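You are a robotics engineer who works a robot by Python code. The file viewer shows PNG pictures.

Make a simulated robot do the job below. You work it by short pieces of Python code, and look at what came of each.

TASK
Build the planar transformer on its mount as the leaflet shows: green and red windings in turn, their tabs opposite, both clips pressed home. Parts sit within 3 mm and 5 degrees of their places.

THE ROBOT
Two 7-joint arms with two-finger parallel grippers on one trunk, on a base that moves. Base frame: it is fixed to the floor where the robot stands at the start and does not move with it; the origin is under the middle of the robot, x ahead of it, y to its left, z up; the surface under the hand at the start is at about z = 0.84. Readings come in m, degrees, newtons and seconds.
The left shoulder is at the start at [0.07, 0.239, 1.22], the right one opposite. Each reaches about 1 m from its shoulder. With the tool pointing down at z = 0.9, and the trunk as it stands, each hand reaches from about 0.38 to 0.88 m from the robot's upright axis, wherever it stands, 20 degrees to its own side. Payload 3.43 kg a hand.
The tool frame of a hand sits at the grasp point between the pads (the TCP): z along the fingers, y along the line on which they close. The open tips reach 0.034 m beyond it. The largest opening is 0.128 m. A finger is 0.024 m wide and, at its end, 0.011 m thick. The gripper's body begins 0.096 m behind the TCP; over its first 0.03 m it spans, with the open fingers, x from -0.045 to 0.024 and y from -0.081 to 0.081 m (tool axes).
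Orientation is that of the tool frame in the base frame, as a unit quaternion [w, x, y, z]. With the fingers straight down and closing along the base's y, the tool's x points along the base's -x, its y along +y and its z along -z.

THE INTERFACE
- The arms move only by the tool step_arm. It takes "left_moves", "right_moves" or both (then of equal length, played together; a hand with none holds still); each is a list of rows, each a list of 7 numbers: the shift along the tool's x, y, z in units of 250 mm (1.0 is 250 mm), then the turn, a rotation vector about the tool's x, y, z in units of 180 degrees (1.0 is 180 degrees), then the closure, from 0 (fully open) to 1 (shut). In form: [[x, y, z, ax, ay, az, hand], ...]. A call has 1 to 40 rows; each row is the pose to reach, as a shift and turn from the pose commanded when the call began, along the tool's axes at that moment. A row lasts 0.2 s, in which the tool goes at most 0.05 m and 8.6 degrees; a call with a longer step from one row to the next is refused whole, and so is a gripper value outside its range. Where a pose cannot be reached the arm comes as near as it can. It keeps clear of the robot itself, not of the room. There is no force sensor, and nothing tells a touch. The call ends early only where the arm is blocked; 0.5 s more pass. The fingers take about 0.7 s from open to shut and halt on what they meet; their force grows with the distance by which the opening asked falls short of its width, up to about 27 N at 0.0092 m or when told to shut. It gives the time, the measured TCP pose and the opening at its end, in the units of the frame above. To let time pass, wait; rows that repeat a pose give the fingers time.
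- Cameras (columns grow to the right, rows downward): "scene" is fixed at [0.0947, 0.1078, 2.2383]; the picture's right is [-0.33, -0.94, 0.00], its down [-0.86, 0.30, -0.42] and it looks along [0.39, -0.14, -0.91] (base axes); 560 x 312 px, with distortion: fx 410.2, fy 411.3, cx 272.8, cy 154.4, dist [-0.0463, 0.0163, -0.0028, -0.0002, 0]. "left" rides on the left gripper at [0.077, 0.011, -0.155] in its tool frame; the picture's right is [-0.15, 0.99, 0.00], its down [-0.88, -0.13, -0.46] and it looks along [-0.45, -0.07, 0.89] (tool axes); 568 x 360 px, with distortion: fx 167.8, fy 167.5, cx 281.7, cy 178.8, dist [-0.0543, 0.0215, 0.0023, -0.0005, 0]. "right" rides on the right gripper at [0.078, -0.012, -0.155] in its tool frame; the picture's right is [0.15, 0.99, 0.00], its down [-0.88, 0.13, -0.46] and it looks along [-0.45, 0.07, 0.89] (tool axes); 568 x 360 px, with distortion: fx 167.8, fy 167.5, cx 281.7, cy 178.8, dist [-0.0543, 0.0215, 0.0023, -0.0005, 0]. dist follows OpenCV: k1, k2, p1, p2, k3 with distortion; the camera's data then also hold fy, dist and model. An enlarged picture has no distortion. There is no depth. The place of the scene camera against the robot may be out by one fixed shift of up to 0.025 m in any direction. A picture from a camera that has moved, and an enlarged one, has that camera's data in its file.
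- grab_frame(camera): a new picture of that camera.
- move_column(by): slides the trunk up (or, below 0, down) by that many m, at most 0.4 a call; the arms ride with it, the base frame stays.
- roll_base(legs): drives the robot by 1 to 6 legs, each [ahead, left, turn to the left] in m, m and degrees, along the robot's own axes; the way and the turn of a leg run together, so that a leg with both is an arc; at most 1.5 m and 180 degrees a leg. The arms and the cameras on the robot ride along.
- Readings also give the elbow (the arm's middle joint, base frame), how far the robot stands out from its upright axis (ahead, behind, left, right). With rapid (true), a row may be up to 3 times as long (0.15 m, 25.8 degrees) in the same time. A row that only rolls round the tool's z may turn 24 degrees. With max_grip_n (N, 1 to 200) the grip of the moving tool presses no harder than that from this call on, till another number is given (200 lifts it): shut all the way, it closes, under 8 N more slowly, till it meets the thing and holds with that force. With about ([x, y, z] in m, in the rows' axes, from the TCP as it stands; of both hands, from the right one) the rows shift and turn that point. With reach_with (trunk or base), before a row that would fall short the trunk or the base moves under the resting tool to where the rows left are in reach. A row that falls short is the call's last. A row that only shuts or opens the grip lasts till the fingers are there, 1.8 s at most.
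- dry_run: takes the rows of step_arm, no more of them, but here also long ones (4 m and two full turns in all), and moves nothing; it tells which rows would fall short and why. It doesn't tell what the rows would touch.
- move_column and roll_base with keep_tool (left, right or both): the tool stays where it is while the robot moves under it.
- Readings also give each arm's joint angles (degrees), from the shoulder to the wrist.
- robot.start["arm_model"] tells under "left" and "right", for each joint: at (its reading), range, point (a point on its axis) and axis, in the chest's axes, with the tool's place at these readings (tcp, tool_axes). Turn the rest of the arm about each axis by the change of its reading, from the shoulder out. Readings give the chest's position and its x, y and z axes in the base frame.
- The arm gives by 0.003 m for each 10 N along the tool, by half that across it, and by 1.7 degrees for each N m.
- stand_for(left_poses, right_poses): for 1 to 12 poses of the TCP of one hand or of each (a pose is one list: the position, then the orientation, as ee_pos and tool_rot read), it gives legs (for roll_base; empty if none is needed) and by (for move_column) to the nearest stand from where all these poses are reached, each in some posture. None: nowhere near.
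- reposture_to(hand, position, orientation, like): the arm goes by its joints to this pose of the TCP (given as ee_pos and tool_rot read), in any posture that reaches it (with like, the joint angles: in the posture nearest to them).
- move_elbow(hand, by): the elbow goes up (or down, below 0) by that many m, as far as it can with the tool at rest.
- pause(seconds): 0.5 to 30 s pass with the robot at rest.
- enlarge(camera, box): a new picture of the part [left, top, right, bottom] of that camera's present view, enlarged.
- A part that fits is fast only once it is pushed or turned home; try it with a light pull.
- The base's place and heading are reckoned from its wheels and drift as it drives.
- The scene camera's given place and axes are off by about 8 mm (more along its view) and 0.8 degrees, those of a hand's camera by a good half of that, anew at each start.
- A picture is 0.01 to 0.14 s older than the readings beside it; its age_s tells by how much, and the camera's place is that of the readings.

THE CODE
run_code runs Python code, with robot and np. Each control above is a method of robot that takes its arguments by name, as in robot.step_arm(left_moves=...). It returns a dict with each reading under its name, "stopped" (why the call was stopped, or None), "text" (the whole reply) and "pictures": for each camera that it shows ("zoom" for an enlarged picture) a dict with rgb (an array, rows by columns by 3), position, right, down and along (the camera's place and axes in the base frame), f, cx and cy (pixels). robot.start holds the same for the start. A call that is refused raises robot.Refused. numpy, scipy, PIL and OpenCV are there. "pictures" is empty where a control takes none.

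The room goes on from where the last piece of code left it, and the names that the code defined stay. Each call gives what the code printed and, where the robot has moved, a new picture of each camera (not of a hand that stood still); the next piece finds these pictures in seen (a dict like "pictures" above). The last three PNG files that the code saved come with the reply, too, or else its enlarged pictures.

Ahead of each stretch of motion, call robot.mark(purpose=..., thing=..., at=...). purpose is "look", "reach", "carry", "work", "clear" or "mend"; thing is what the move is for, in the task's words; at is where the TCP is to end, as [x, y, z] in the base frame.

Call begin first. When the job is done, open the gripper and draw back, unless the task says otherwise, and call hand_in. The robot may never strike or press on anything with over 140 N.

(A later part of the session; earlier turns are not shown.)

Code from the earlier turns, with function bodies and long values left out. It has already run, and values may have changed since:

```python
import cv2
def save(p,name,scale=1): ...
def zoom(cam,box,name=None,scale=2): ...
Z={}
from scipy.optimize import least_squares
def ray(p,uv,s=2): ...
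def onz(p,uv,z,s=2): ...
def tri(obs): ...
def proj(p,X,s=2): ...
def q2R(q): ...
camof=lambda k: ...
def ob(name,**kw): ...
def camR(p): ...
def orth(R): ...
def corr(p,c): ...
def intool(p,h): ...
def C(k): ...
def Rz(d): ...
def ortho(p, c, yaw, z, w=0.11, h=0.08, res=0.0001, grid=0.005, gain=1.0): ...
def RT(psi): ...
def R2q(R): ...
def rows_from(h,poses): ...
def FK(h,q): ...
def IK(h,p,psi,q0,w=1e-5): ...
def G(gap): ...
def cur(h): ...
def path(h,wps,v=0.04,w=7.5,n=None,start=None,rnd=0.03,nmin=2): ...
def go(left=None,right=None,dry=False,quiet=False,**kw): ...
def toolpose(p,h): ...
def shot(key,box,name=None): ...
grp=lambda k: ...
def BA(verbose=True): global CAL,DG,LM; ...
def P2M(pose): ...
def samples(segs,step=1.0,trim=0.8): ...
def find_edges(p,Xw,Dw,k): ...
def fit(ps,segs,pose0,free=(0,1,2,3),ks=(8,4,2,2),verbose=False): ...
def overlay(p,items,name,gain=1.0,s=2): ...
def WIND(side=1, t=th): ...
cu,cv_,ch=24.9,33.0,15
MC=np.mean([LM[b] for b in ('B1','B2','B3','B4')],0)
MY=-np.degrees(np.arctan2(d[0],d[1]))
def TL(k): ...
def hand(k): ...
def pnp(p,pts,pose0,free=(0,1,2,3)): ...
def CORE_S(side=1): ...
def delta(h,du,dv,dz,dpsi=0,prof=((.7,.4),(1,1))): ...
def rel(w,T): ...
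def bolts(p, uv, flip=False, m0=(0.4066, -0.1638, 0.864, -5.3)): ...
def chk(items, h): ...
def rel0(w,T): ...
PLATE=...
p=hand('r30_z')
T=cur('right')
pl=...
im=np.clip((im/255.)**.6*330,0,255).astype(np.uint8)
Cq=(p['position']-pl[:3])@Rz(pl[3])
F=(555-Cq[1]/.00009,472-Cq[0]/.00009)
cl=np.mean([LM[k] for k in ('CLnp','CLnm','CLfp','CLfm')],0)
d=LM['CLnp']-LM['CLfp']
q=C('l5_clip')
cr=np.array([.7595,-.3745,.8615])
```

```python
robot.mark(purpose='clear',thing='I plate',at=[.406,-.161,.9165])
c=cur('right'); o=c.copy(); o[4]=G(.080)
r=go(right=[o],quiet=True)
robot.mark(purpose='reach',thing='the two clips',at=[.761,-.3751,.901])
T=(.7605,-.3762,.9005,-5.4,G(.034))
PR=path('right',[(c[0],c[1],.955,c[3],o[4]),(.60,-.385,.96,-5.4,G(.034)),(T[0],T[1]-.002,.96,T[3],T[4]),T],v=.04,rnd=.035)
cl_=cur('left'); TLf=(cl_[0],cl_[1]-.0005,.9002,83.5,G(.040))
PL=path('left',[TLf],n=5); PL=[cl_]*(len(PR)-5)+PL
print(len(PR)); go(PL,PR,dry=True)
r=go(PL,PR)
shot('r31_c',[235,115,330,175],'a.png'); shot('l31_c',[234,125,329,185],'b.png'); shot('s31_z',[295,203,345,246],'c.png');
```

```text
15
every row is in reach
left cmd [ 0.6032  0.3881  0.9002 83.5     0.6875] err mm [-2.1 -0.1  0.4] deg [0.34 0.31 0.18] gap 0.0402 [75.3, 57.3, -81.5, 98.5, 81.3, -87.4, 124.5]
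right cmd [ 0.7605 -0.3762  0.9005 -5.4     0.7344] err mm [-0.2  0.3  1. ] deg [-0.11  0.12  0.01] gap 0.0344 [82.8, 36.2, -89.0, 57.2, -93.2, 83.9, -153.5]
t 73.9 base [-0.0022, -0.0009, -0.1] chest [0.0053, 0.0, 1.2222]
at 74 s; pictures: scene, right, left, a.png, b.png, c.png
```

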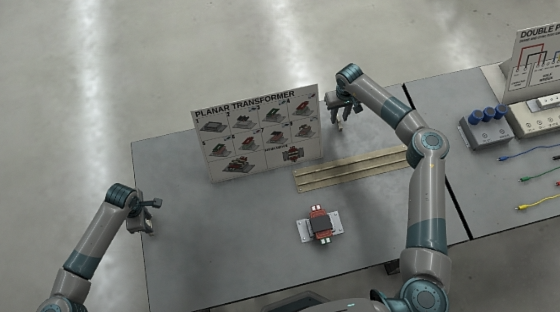

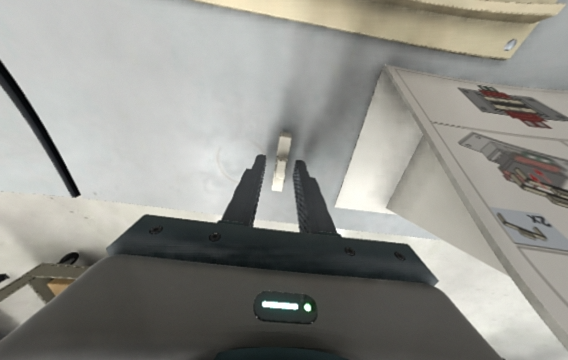

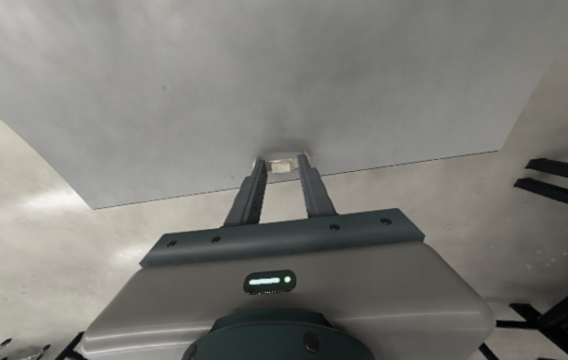

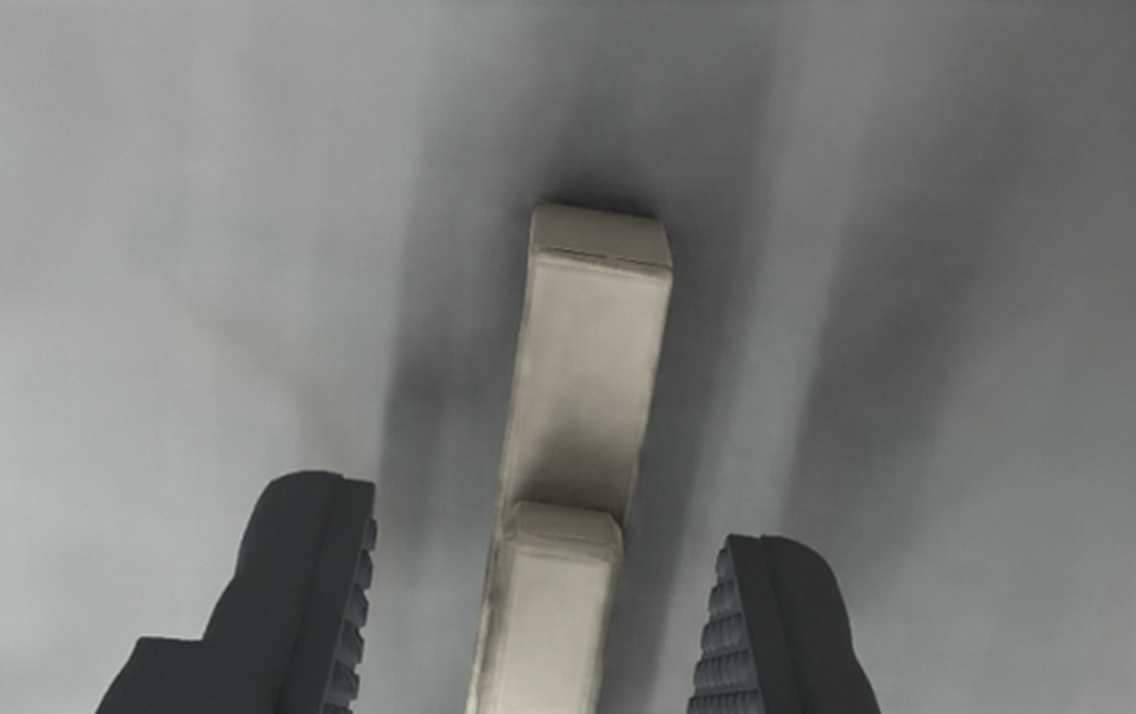

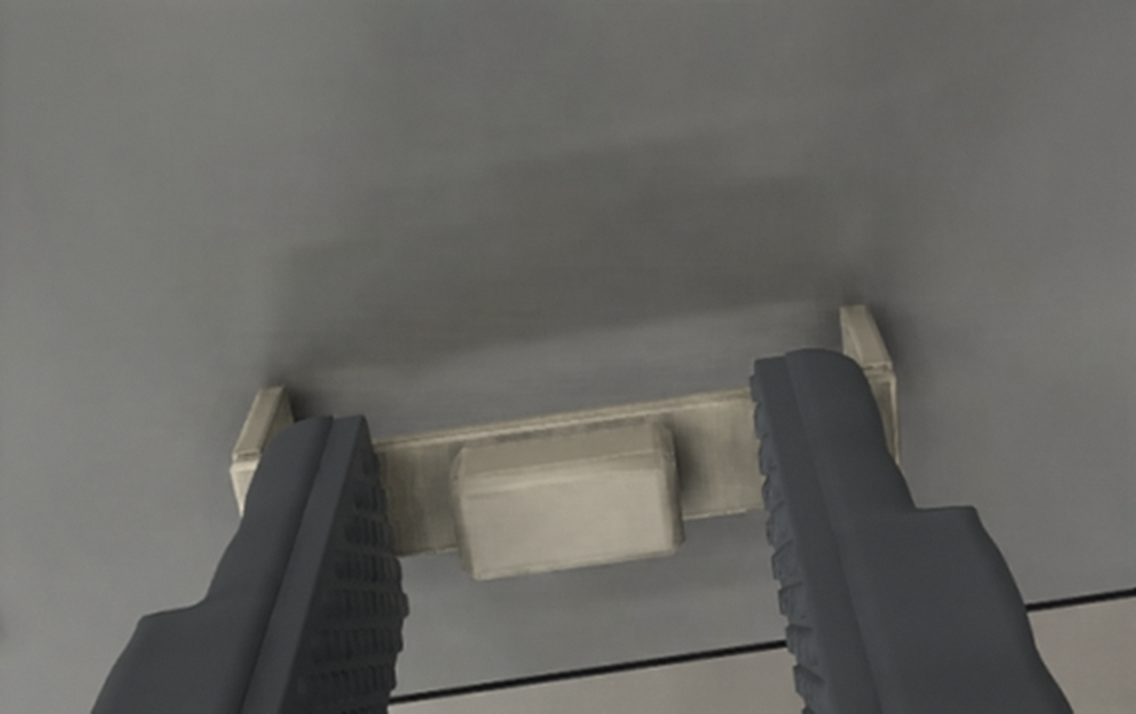

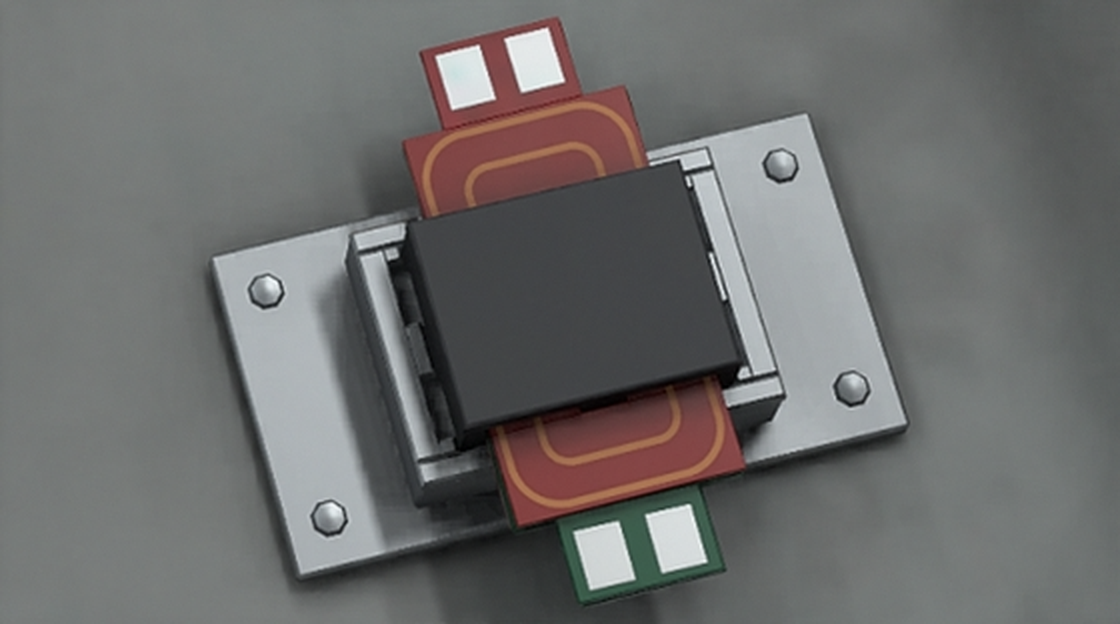

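```python
shot('r31_d',[235,125,335,198],'a.png')
save(np.vstack([ortho(C('s31_z'),MC,MY,.8822,w=.1,h=.07,gain=1.6),ortho(C('s25_z'),MC,MY,.877,w=.1,h=.07,gain=1.6)]),'b.png',.8)
T=cur('left'); q=hand('l31_c')
cL=pnp(q,[((-7,-36.6,-23),(258,388)),((-7,36.6,-23),(865,305)),((-7,-36.6,-3),(232,459)),((-7,36.6,-3),(892,365))],np.r_[T[:2],T[2]-.038,T[3]]); print(cL,rel0(cL,T))
```

```text
pnp res [-0.   4.6  2.2  1.7 -0.6 -4.1 -1.4 -1.6]
[ 0.6045  0.3889  0.8606 83.4989  0.      0.    ] [  0.9527  -1.2365 -39.5834]
at 74 s; pictures: a.png, b.png
```

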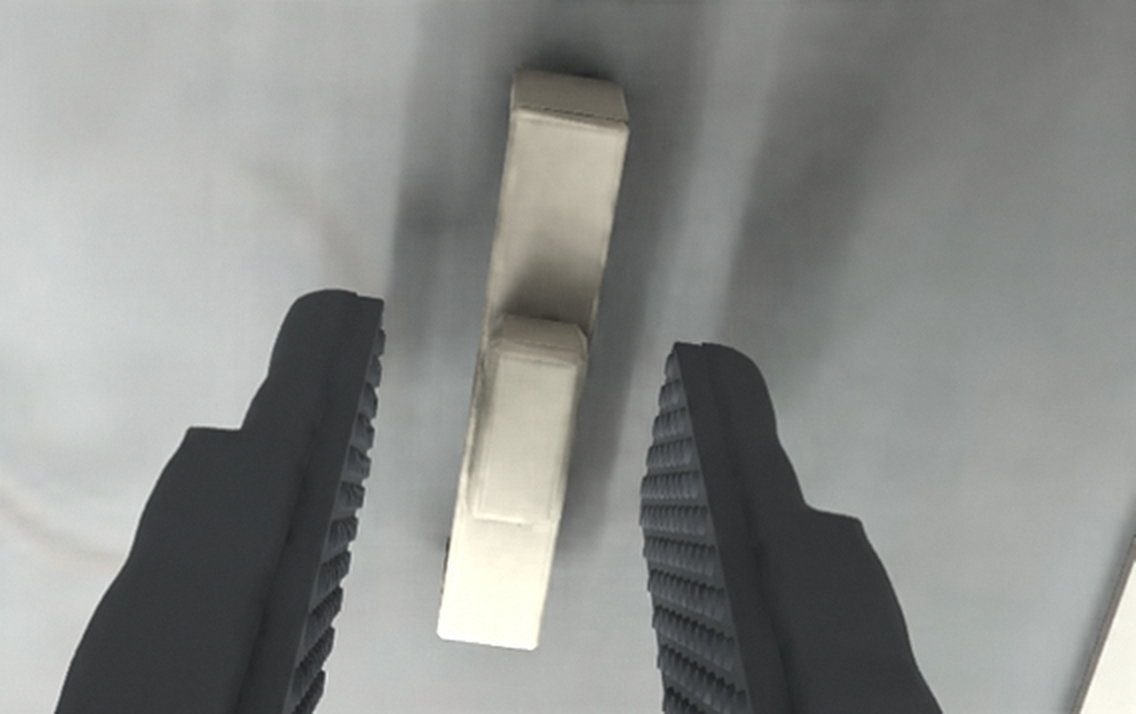

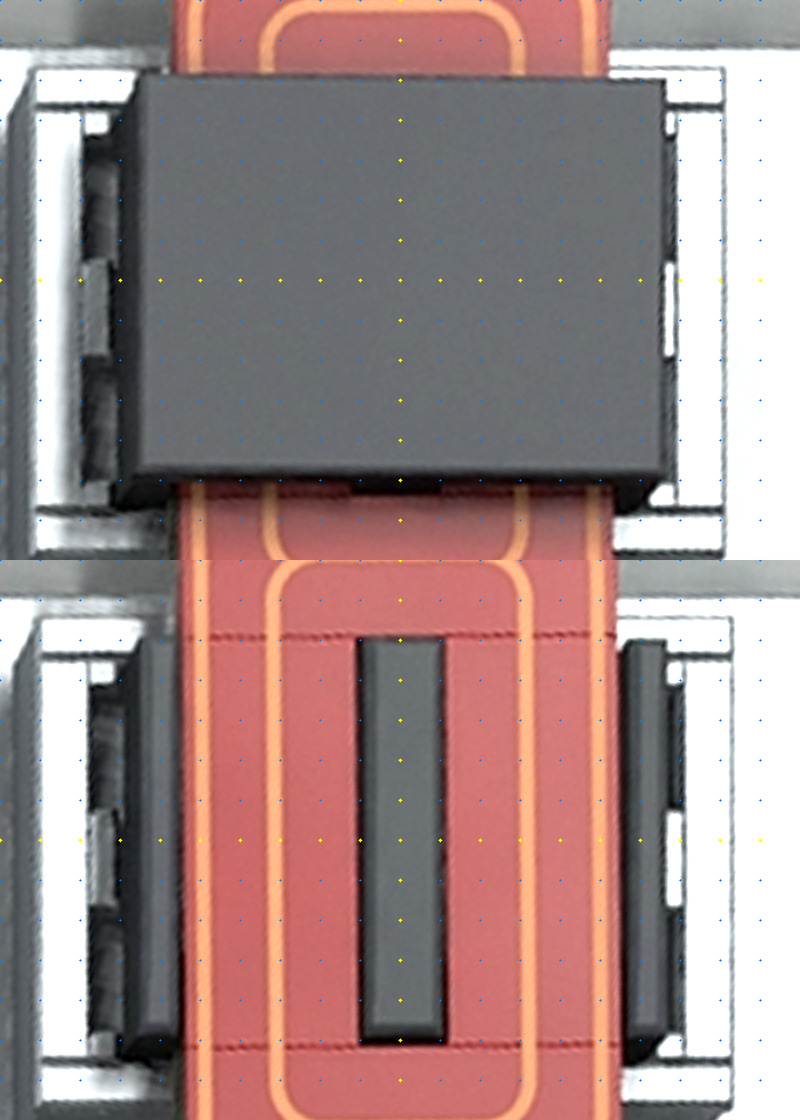

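```python
T=cur('right'); q=hand('r31_d')
cR=pnp(q,[((-36.5,-7,-.5),(511,113)),((-36.5,7,-.5),(630,127)),((36.5,-7,-.5),(436,638)),((36.5,7,-.5),(538,650)),((-36.6,-7,-23),(515,68)),((-36.6,7,-23),(624,81))],np.r_[T[:2],T[2]-.038,T[3]]); print(cR,rel0(cR,T))
def res(x): return np.concatenate([proj(TL(k),np.array([x[0],s*(g/2+x[3])+x[2],x[1]])/1000)[0]-uv for k,s,g,uv in [('r_f1',-1,128.1,(683,183)),('r_f2',1,128.1,(456,185)),('r31_c',-1,34.4,(375,483)),('r31_c',1,34.4,(728,534)),('r25_p',-1,86.4,(56,207)),('r25_p',1,86.4,(915,333))]])
s=least_squares(res,[11,34,0,.8]); print('right tips',s.x,s.fun)
```

```text
pnp res [ 1.5 -3.8  0.4 -0.   1.  -0.  -0.2  0.8 -0.3  0.1 -2.5  3.4]
[ 0.7614 -0.3751  0.8628 -5.2771  0.      0.    ] [  0.8254   1.1571 -37.7448]
right tips [10.7837 36.2236  0.0125  0.8734] [ 0.3777  0.7441 -1.5172 -0.4292  0.7365  0.2907 -0.8138 -0.1188 -1.3343  0.627   2.5467 -1.1629]
at 74 s; pictures: none, as the robot has not moved
```

```python
def dl(h,du,dv,dz,g=None):
    c=cur(h); c[:3]+=Rz(c[3])@np.array([du,dv,dz])/1000
    if g is not None: c[4]=g
    return c
r=go([dl('left',0,-1.0,-1.2),dl('left',0,-1.0,-1.2,1)],[dl('right',0,1.1,.7),dl('right',0,1.1,.7,1)],max_grip_n=200)
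shot('r32_d',[235,125,335,198],'a.png'); shot('l32_c',[234,125,329,185],'b.png');
```

```text
left cmd [ 0.6042  0.388   0.899  83.5     1.    ] err mm [-2.2  1.2  2.3] deg [ 0.08 -0.09  0.34] gap 0.0228 [75.1, 57.4, -81.4, 98.5, 81.2, -87.0, 124.5]
right cmd [ 0.7606 -0.3751  0.9012 -5.4     1.    ] err mm [ 1.4  0.8 -0.5] deg [0.01 0.11 0.01] gap 0.011 [82.8, 35.9, -89.1, 56.9, -93.2, 84.0, -153.5]
t 74.6 base [-0.0022, -0.0009, -0.1] chest [0.005, 0.0, 1.2223]
at 75 s; pictures: scene, right, left, a.png, b.png
```

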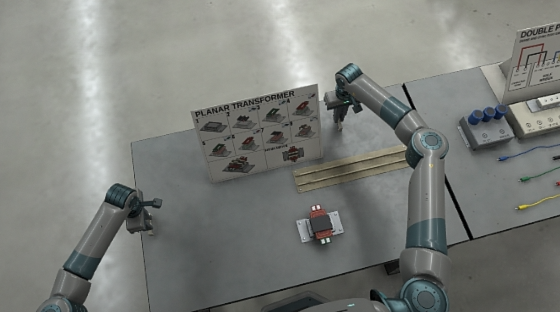

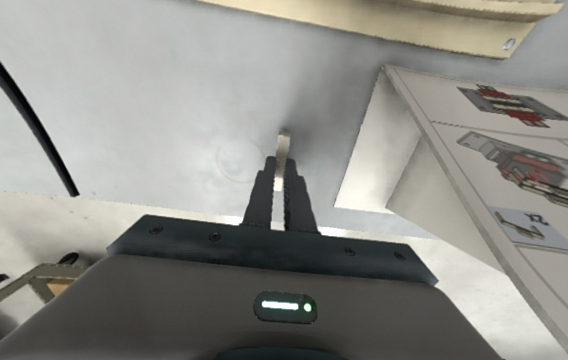

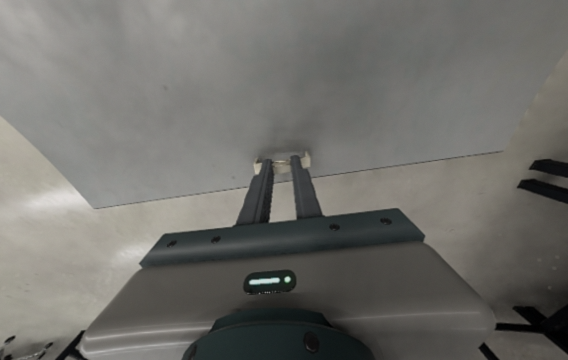

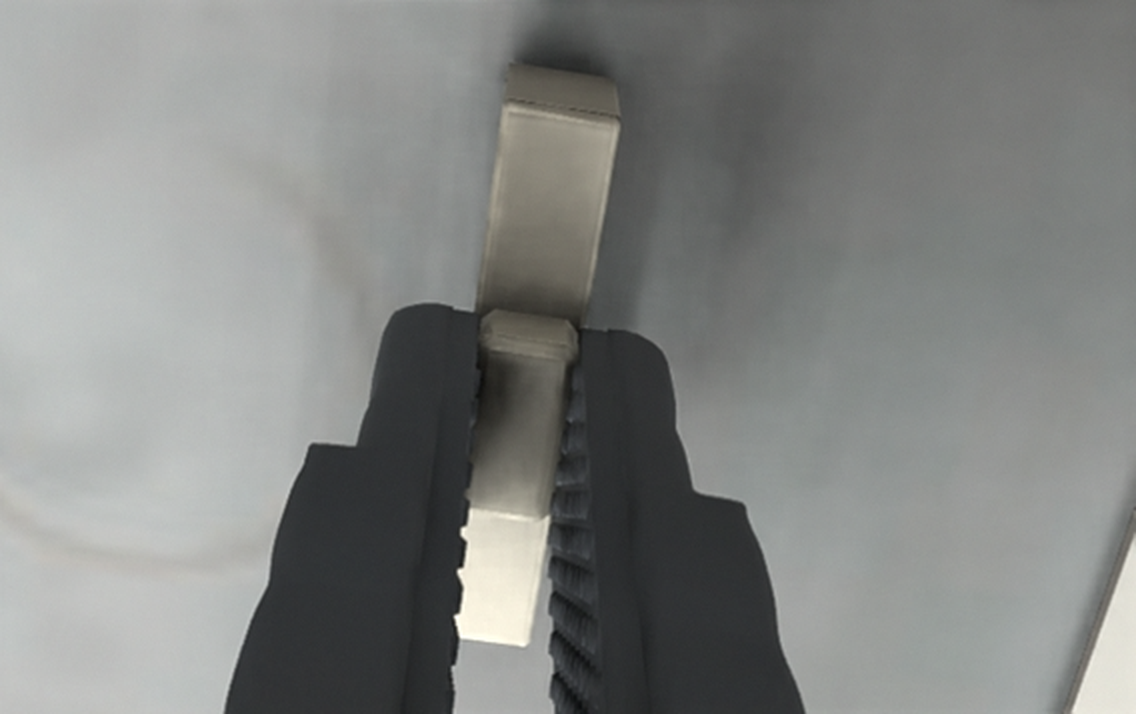

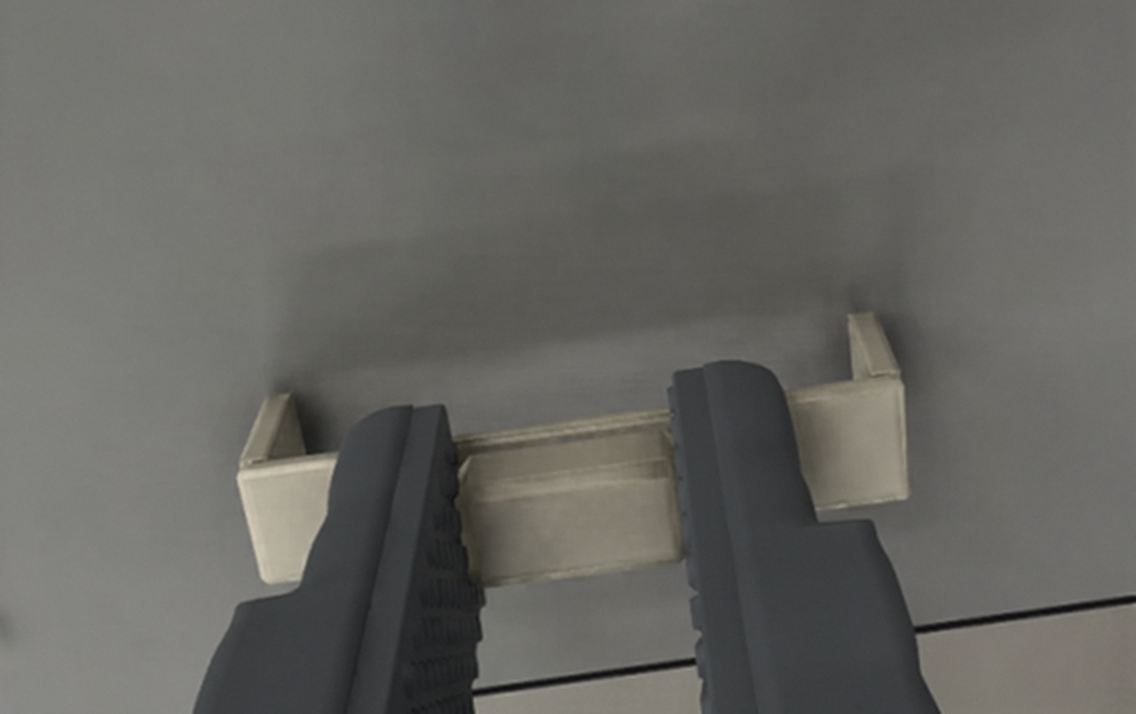

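```python
T=cur('right'); q=hand('r32_d')
cR=pnp(q,[((-36.5,-7,-.5),(502,107)),((-36.5,7,-.5),(621,122)),((36.5,7,-.5),(529,646)),((-36.6,-7,-23),(509,63)),((-36.6,7,-23),(615,77))],np.r_[T[:2],T[2]-.038,T[3]]); print(cR,rel0(cR,T))
robot.mark(purpose='carry',thing='first clip to the far slots of the mount',at=[.4208,-.1626,.947])
c=T
P=path('right',[(c[0],c[1]-.003,.96,c[3],1),(.62,-.375,.975,-15,1),(.4205,-.1638,.98,-92,1),(.4205,-.1638,.947,-95.8,1)],v=.038,w=8,rnd=.04)
print(len(P)); go(right=P,dry=True)
r=go(right=P)
shot('r33_z',[240,118,335,178],'a.png'); shot('r33_all',[215,92,360,212],'b.png'); shot('s33_z',[295,198,345,241],'c.png');
```

```text
pnp res [ 1.9 -3.1  0.8 -0.1  0.6  0.3 -2.1  0.4 -1.4  2.9]
[ 0.7611 -0.3751  0.8631 -5.371   0.      0.    ] [  0.4636   0.0209 -38.0912]
17
every row is in reach
right cmd [  0.4205  -0.1638   0.947  -95.8      1.    ] err mm [ 0.2  1.  -0.2] deg [0.25 0.07 0.12] gap 0.011 [85.1, 42.0, -91.0, 136.1, -95.7, 89.4, 9.9]
t 78.4 base [-0.0022, -0.0009, -0.1] chest [0.005, 0.0002, 1.2204]
at 78 s; pictures: scene, right, a.png, b.png, c.png
```

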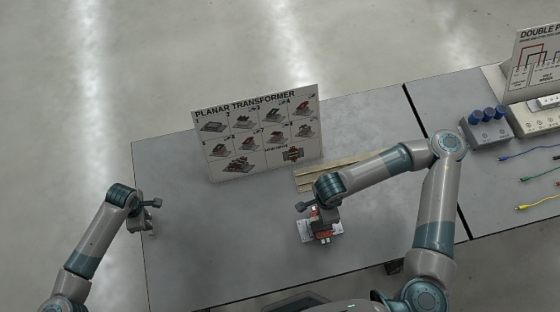

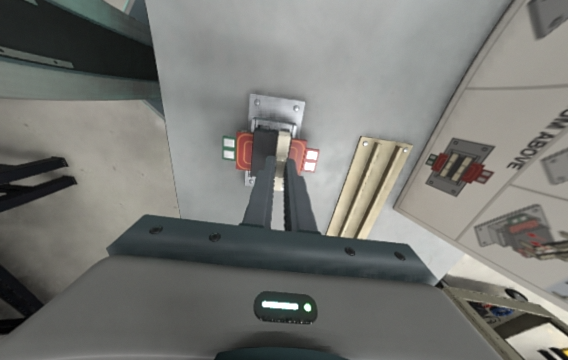

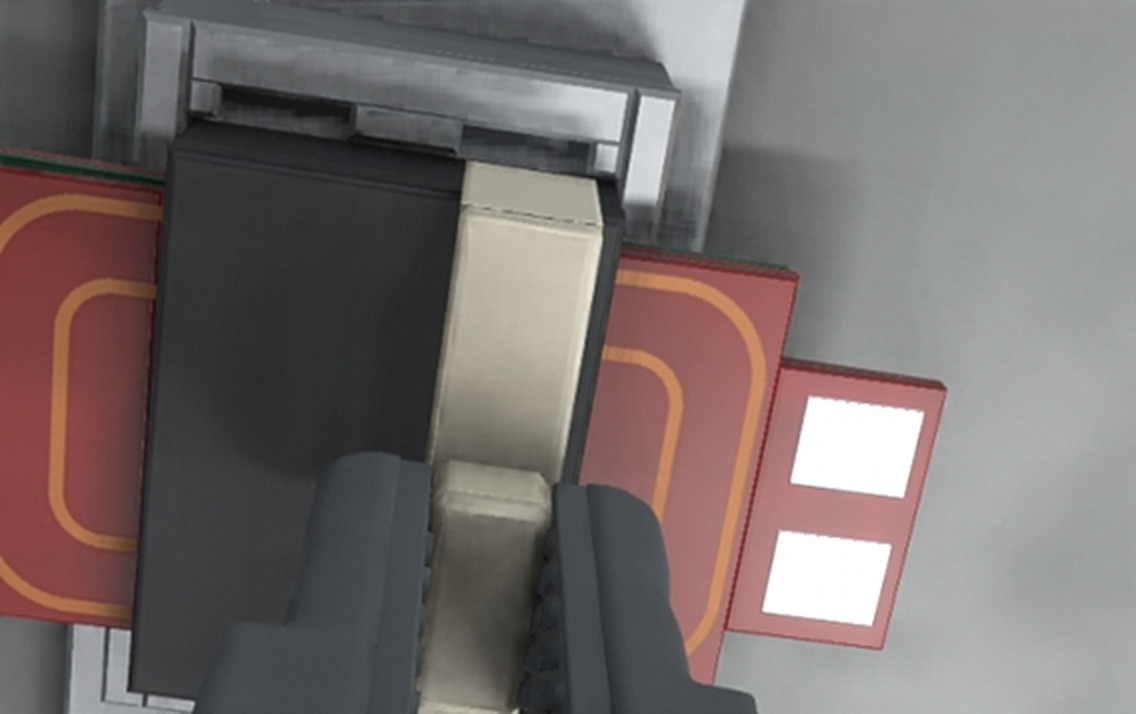

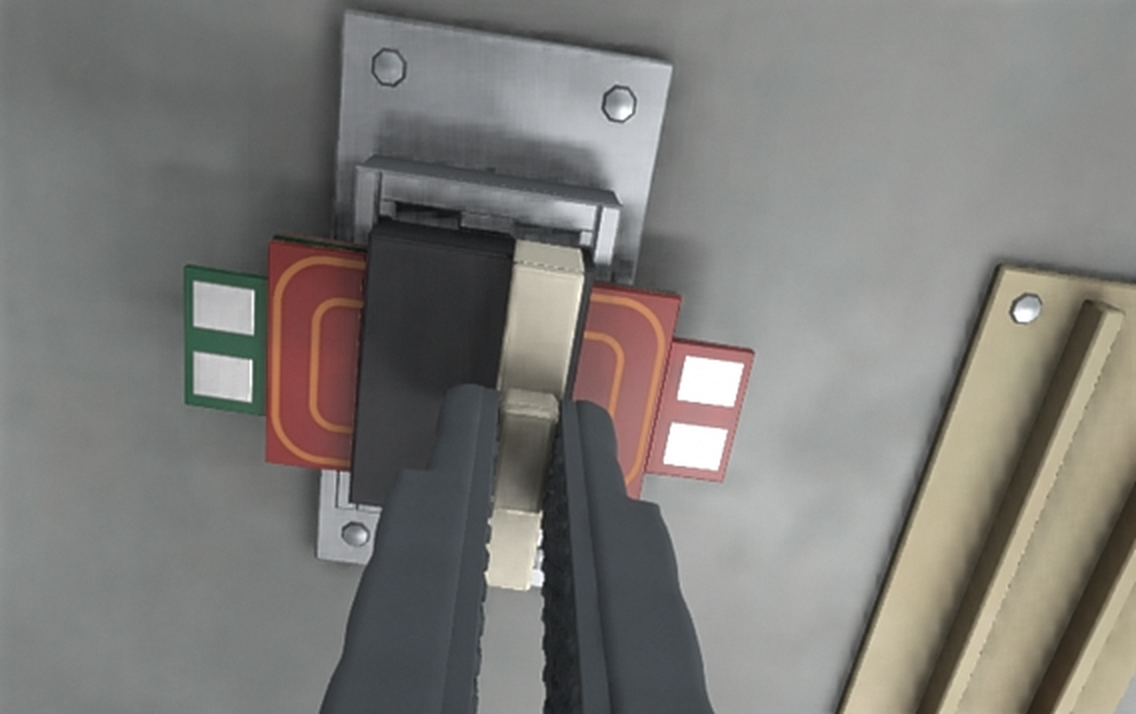

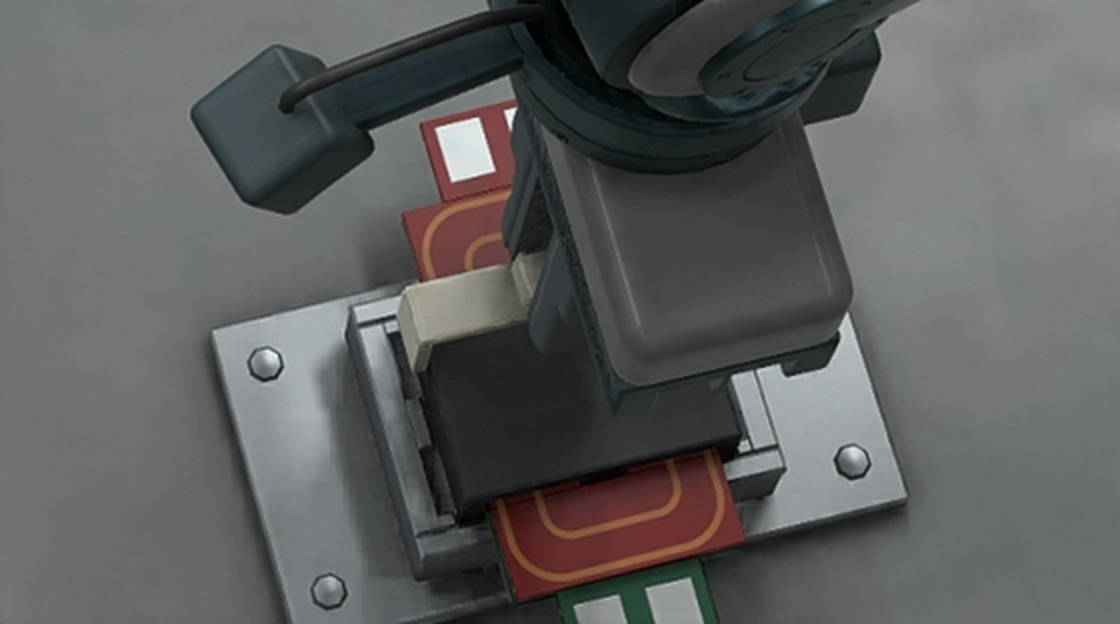

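```python
p=hand('r33_z'); pa=hand('r33_all'); T=cur('right')
m=pnp(pa,[((-28.1,64.4,-22.8),(389,66)),((28.1,64.4,-22.8),(619,104)),((-28.1,-64.4,-22.8),(355,534)),((-39.4,-74.85,-24.3),(316,557)),((39.4,74.85,-24.3),(673,66))],[.4066,-.163,.864,-5.5]); print('mount',m)
pl=pnp(p,[((-cu,33,-.4),(171,150)),((cu,33,-.4),(625,218)),((-cu,-33,-.4),(130,692))],[.4066,-.163,.882,-6]); print('plate',pl,(pl[:3]-m[:3])@Rz(m[3])*1000)
cc=np.r_[T[:3]+Rz(T[3])@np.array([.46,.02,-38.1])/1000]
print('clip centre rel mount',(cc-m[:3])@Rz(m[3])*1000,'rel plate',(cc-pl[:3])@Rz(pl[3])*1000)
for H in (23,24.5):
    print(H,[((onz(p,uv,cc[2]-H/1000)-m[:3])@Rz(m[3])*1000).round(2) for uv in ((466,160),(597,179))])
for z in (.8815,.8825,.8835): print('plate edge',z,[((onz(p,uv,z-.0004)-m[:3])@Rz(m[3])*1000).round(2) for uv in ((171,150),(625,218),(130,692))])
print('slot ends',[((onz(p,uv,m[2]-.0004)-m[:3])@Rz(m[3])*1000).round(2) for uv in ((462,124),(594,141))])
save(ortho(p,m[:3]+Rz(m[3])@np.array([.005,.025,0]),m[3],.8825,w=.06,h=.07,res=.00007,gain=1.7),'a.png')
```

```text
pnp res [ 0.2  0.8  0.3  0.4 -0.5  0.1  0.  -0.3 -0.  -1. ]
mount [ 0.4064 -0.1636  0.8647 -5.6593  0.      0.    ]
  pnp res [-0.9 -0.6  0.2  0.9  0.8 -0.3]
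plate [ 0.4069 -0.1633  0.8839 -5.7451  0.      0.    ] [ 0.4488  0.4105 19.1743]
clip centre rel mount [14.0188  0.7476 44.1681] rel plate [13.5695  0.3574 24.9938]
23 [array([ 7.24, 37.54, 21.17]), array([21.42, 37.64, 21.17])]
24.5 [array([ 7.26, 37.23, 19.67]), array([21.54, 37.33, 19.67])]
plate edge 0.8815 [array([-24.62,  32.87,  16.37]), array([25.59, 32.94, 16.37]), array([-24.91, -33.86,  16.37])]
plate edge 0.8825 [array([-24.49,  33.09,  17.37]), array([25.5 , 33.16, 17.37]), array([-24.78, -33.34,  17.37])]
plate edge 0.8835 [array([-24.36,  33.3 ,  18.37]), array([25.4 , 33.38, 18.37]), array([-24.65, -32.82,  18.37])]
slot ends [array([ 6.5 , 37.19, -0.4 ]), array([22.05, 37.56, -0.4 ])]
at 78 s; pictures: a.png
```

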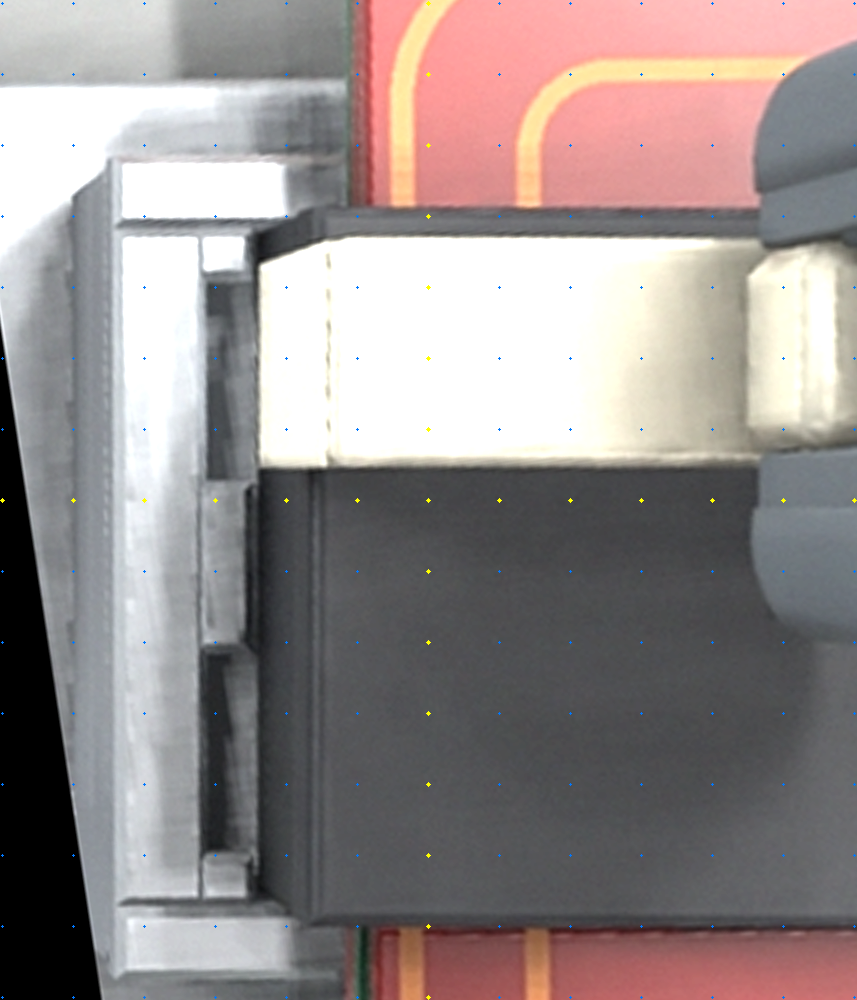

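```python
robot.mark(purpose='carry',thing='first clip into the far slots',at=[.4207,-.1632,.925])
r=go(right=delta('right',0,-.6,-5.5,0,prof=((1,0),(1,.3),(1,.7),(1,1))))
shot('r34_z',[240,118,335,178],'a.png'); shot('r34_all',[215,92,360,212],'b.png');
```

```text
right cmd [  0.4204  -0.1644   0.9415 -95.8      1.    ] err mm [0.1 0.7 0.6] deg [0.25 0.07 0.12] gap 0.011 [84.5, 42.1, -91.4, 136.1, -96.6, 89.2, 9.7]
t 79.5 base [-0.0022, -0.0009, -0.1] chest [0.005, 0.0005, 1.2203]
at 79 s; pictures: scene, right, a.png, b.png
```

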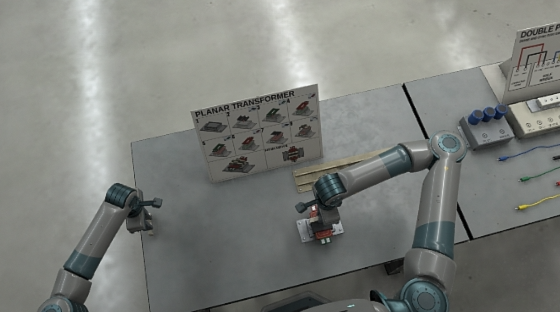

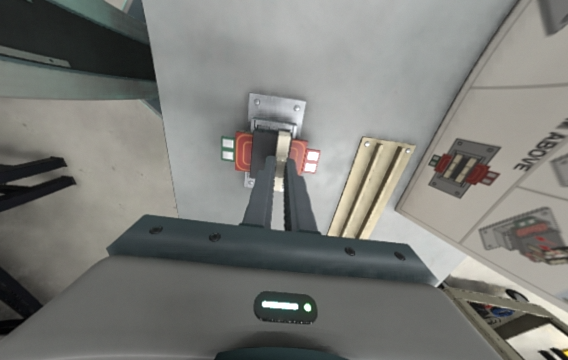

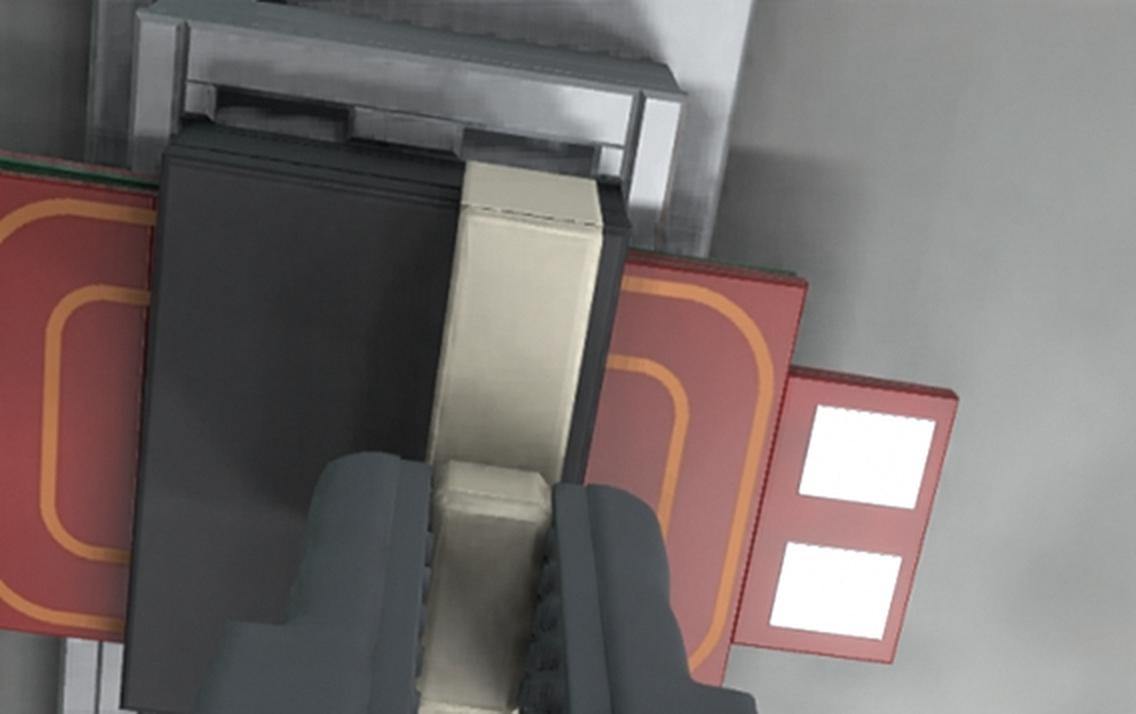

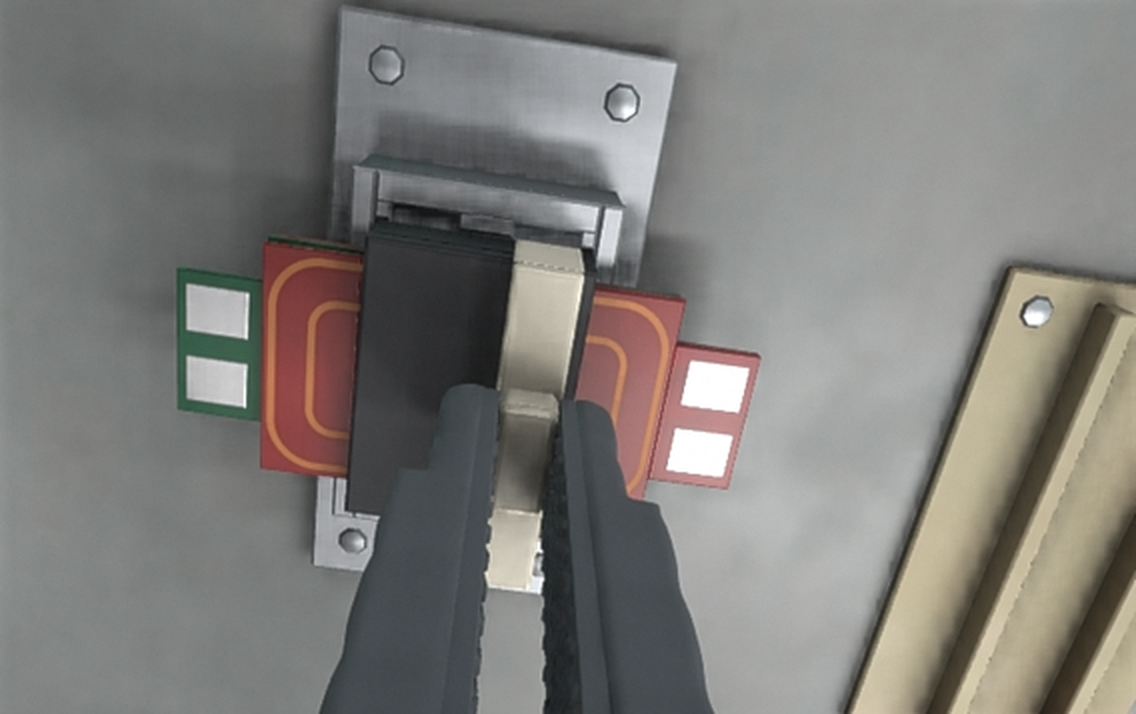

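```python
p=hand('r34_z'); pa=hand('r34_all'); T=cur('right')
m=pnp(pa,[((-28.1,64.4,-22.8),(386,64)),((28.1,64.4,-22.8),(622,102)),((-28.1,-64.4,-22.8),(352,540)),((-39.4,-74.85,-24.3),(313,564)),((39.4,74.85,-24.3),(677,63))],[.4066,-.163,.864,-5.5]); print('mount',m)
pl=pnp(p,[((-cu,33,-.4),(163,156)),((cu,33,-.4),(629,226)),((-cu,-33,-.4),(121,708))],[.4066,-.163,.882,-6]); print('plate',pl,(pl[:3]-m[:3])@Rz(m[3])*1000)
cc=np.r_[T[:3]+Rz(T[3])@np.array([.46,.02,-38.1])/1000]
print('clip centre rel mount',(cc-m[:3])@Rz(m[3])*1000,'rel plate',(cc-pl[:3])@Rz(pl[3])*1000)
print([((onz(p,uv,cc[2]-.0245)-m[:3])@Rz(m[3])*1000).round(2) for uv in ((466,160),(597,179))])
print('slot ends',[((onz(p,uv,m[2]-.0004)-m[:3])@Rz(m[3])*1000).round(2) for uv in ((464,127),(599,146))])
```

```text
pnp res [ 0.5  0.2 -0.1  0.5 -0.1  0.6 -0.2 -0.5 -0.2 -0.8]
mount [ 0.4065 -0.1634  0.8648 -5.6317  0.      0.    ]
  pnp res [-0.5 -1.2 -0.3  1.1  0.9  0.2]
plate [ 0.4068 -0.1634  0.884  -5.8812  0.      0.    ] [ 0.2935  0.0592 19.2014]
clip centre rel mount [13.9612 -0.0864 38.6397] rel plate [13.6681 -0.086  19.4383]
[array([ 7.22, 36.4 , 14.14]), array([21.5 , 36.5 , 14.14])]
slot ends [array([ 6.68, 37.08, -0.4 ]), array([22.26, 37.27, -0.4 ])]
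at 79 s; pictures: none, as the robot has not moved
```

```python
r=go(right=delta('right',.05,.05,-17.5,0,prof=((1,.2),(1,.5),(1,.75),(1,.9),(1,1))))
shot('r35_z',[240,118,335,178],'a.png'); shot('r35_all',[215,92,360,212],'b.png'); shot('s35_z',[295,198,345,241],'c.png');
```

```text
right cmd [  0.4205  -0.1644   0.924  -95.8      1.    ] err mm [1.1 2.1 2.7] deg [0.25 0.07 0.12] gap 0.011 [82.8, 42.0, -92.2, 135.6, -99.0, 88.7, 9.5]
t 80.8 base [-0.0022, -0.0009, -0.1] chest [0.0047, 0.0007, 1.2204]
at 81 s; pictures: scene, right, a.png, b.png, c.png
```

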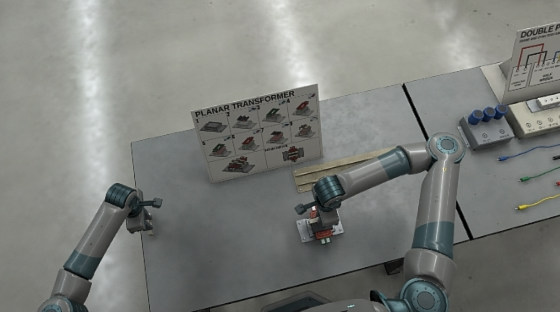

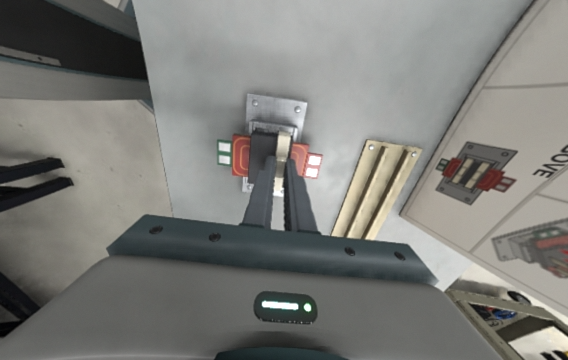

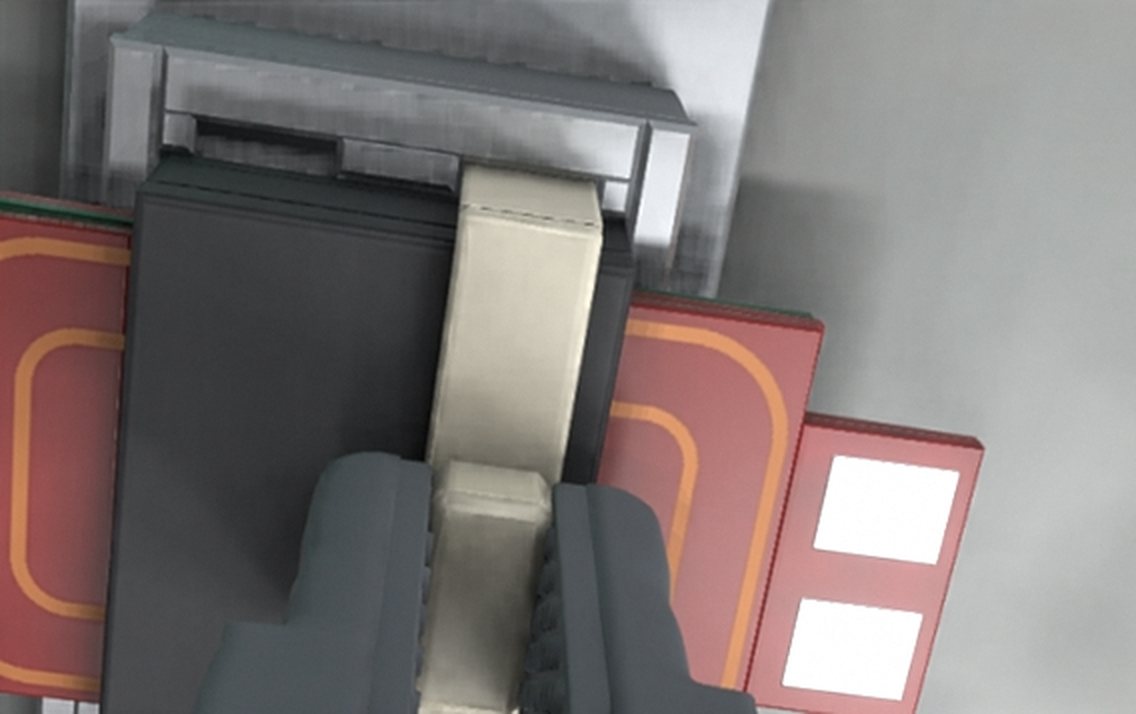

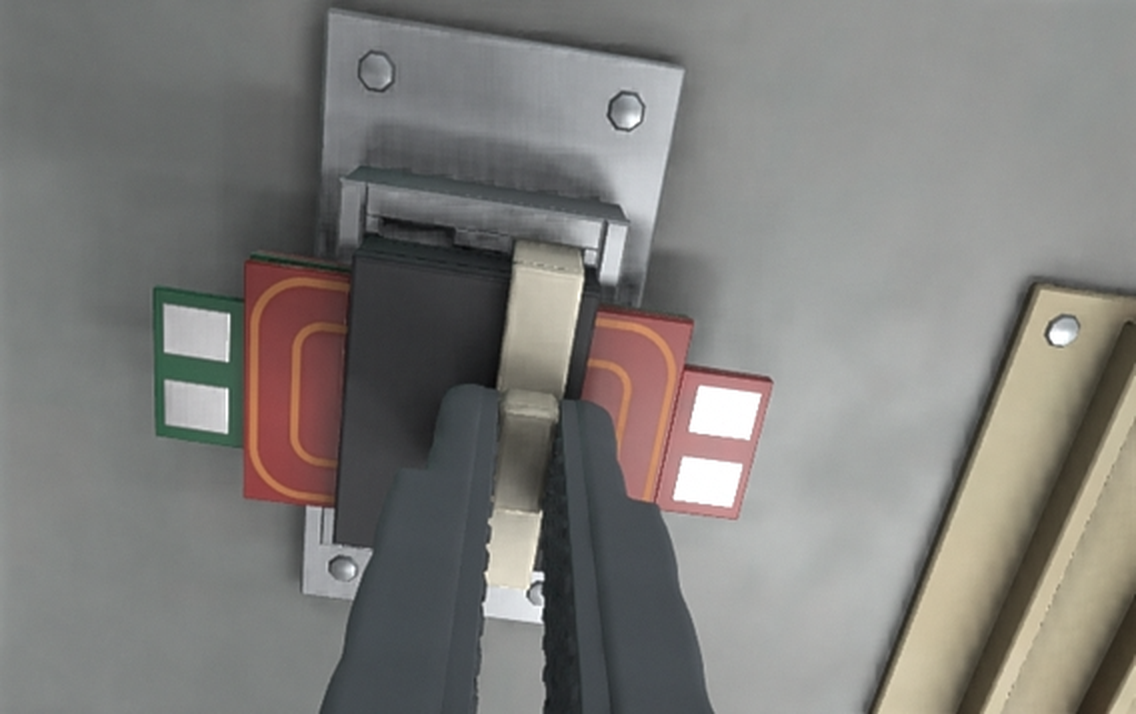

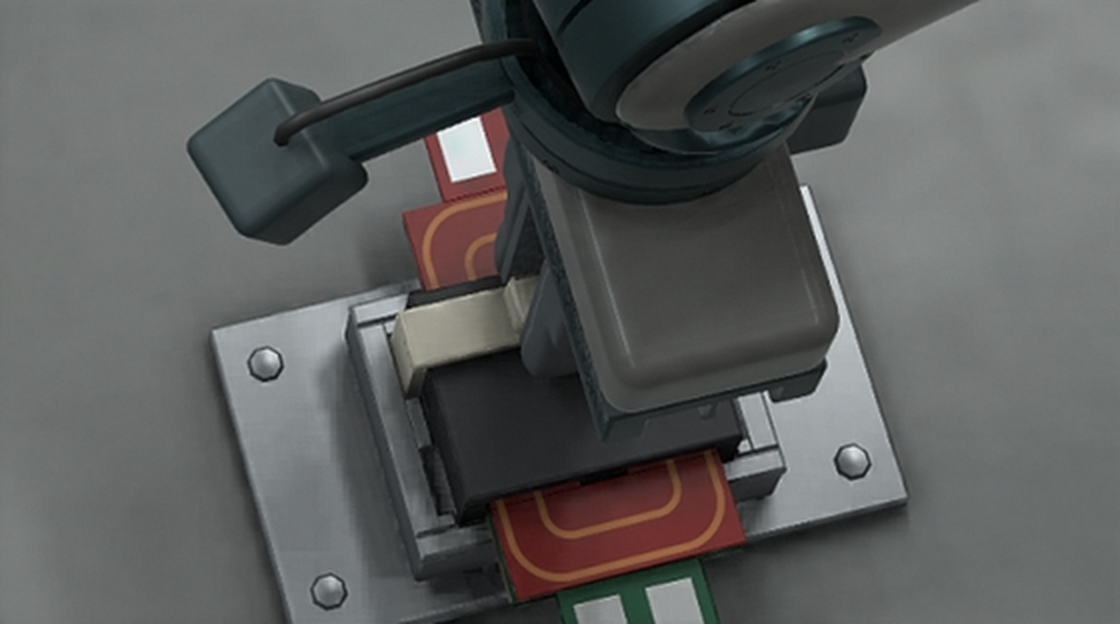

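```python
p=hand('r35_z'); pa=hand('r35_all'); T=cur('right')
m=pnp(pa,[((-28.1,64.4,-22.8),(376,71)),((28.1,64.4,-22.8),(626,110)),((-28.1,-64.4,-22.8),(342,567)),((-39.4,-74.85,-24.3),(302,593)),((39.4,74.85,-24.3),(685,69))],[.4066,-.163,.864,-5.5]); print('mount',m)
cc=np.r_[T[:3]+Rz(T[3])@np.array([.46,.02,-38.1])/1000]
print('clip centre rel mount',(cc-m[:3])@Rz(m[3])*1000)
print([((onz(p,uv,m[2])-m[:3])@Rz(m[3])*1000).round(2) for uv in ((465,165),(598,183))])
print('slot ends',[((onz(p,uv,m[2]-.0004)-m[:3])@Rz(m[3])*1000).round(2) for uv in ((460,156),(606,178))])
def crop(k,x,y,w,h,f): return cv2.resize(Z[k]['rgb'][y:y+h,x:x+w],None,fx=f,fy=f,interpolation=cv2.INTER_CUBIC)
save(np.vstack([crop('r34_z',200,50,140,70,7),crop('r35_z',200,50,140,70,7)]),'a.png')
save(np.hstack([crop('s33_z',170,130,110,100,5),crop('s35_z',170,130,110,100,5)]),'b.png')
```

```text
pnp res [ 0.4 -0.5  0.1  1.   0.4  1.4 -0.3 -1.1 -0.6 -0.8]
mount [ 0.4064 -0.164   0.8624 -5.6208  0.      0.    ]
clip centre rel mount [14.1143  0.5731 23.4956]
[array([ 7.33, 36.73,  0.  ]), array([21.75, 36.96,  0.  ])]
slot ends [array([ 6.68, 37.51, -0.4 ]), array([22.55, 37.52, -0.4 ])]
at 81 s; pictures: a.png, b.png
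```

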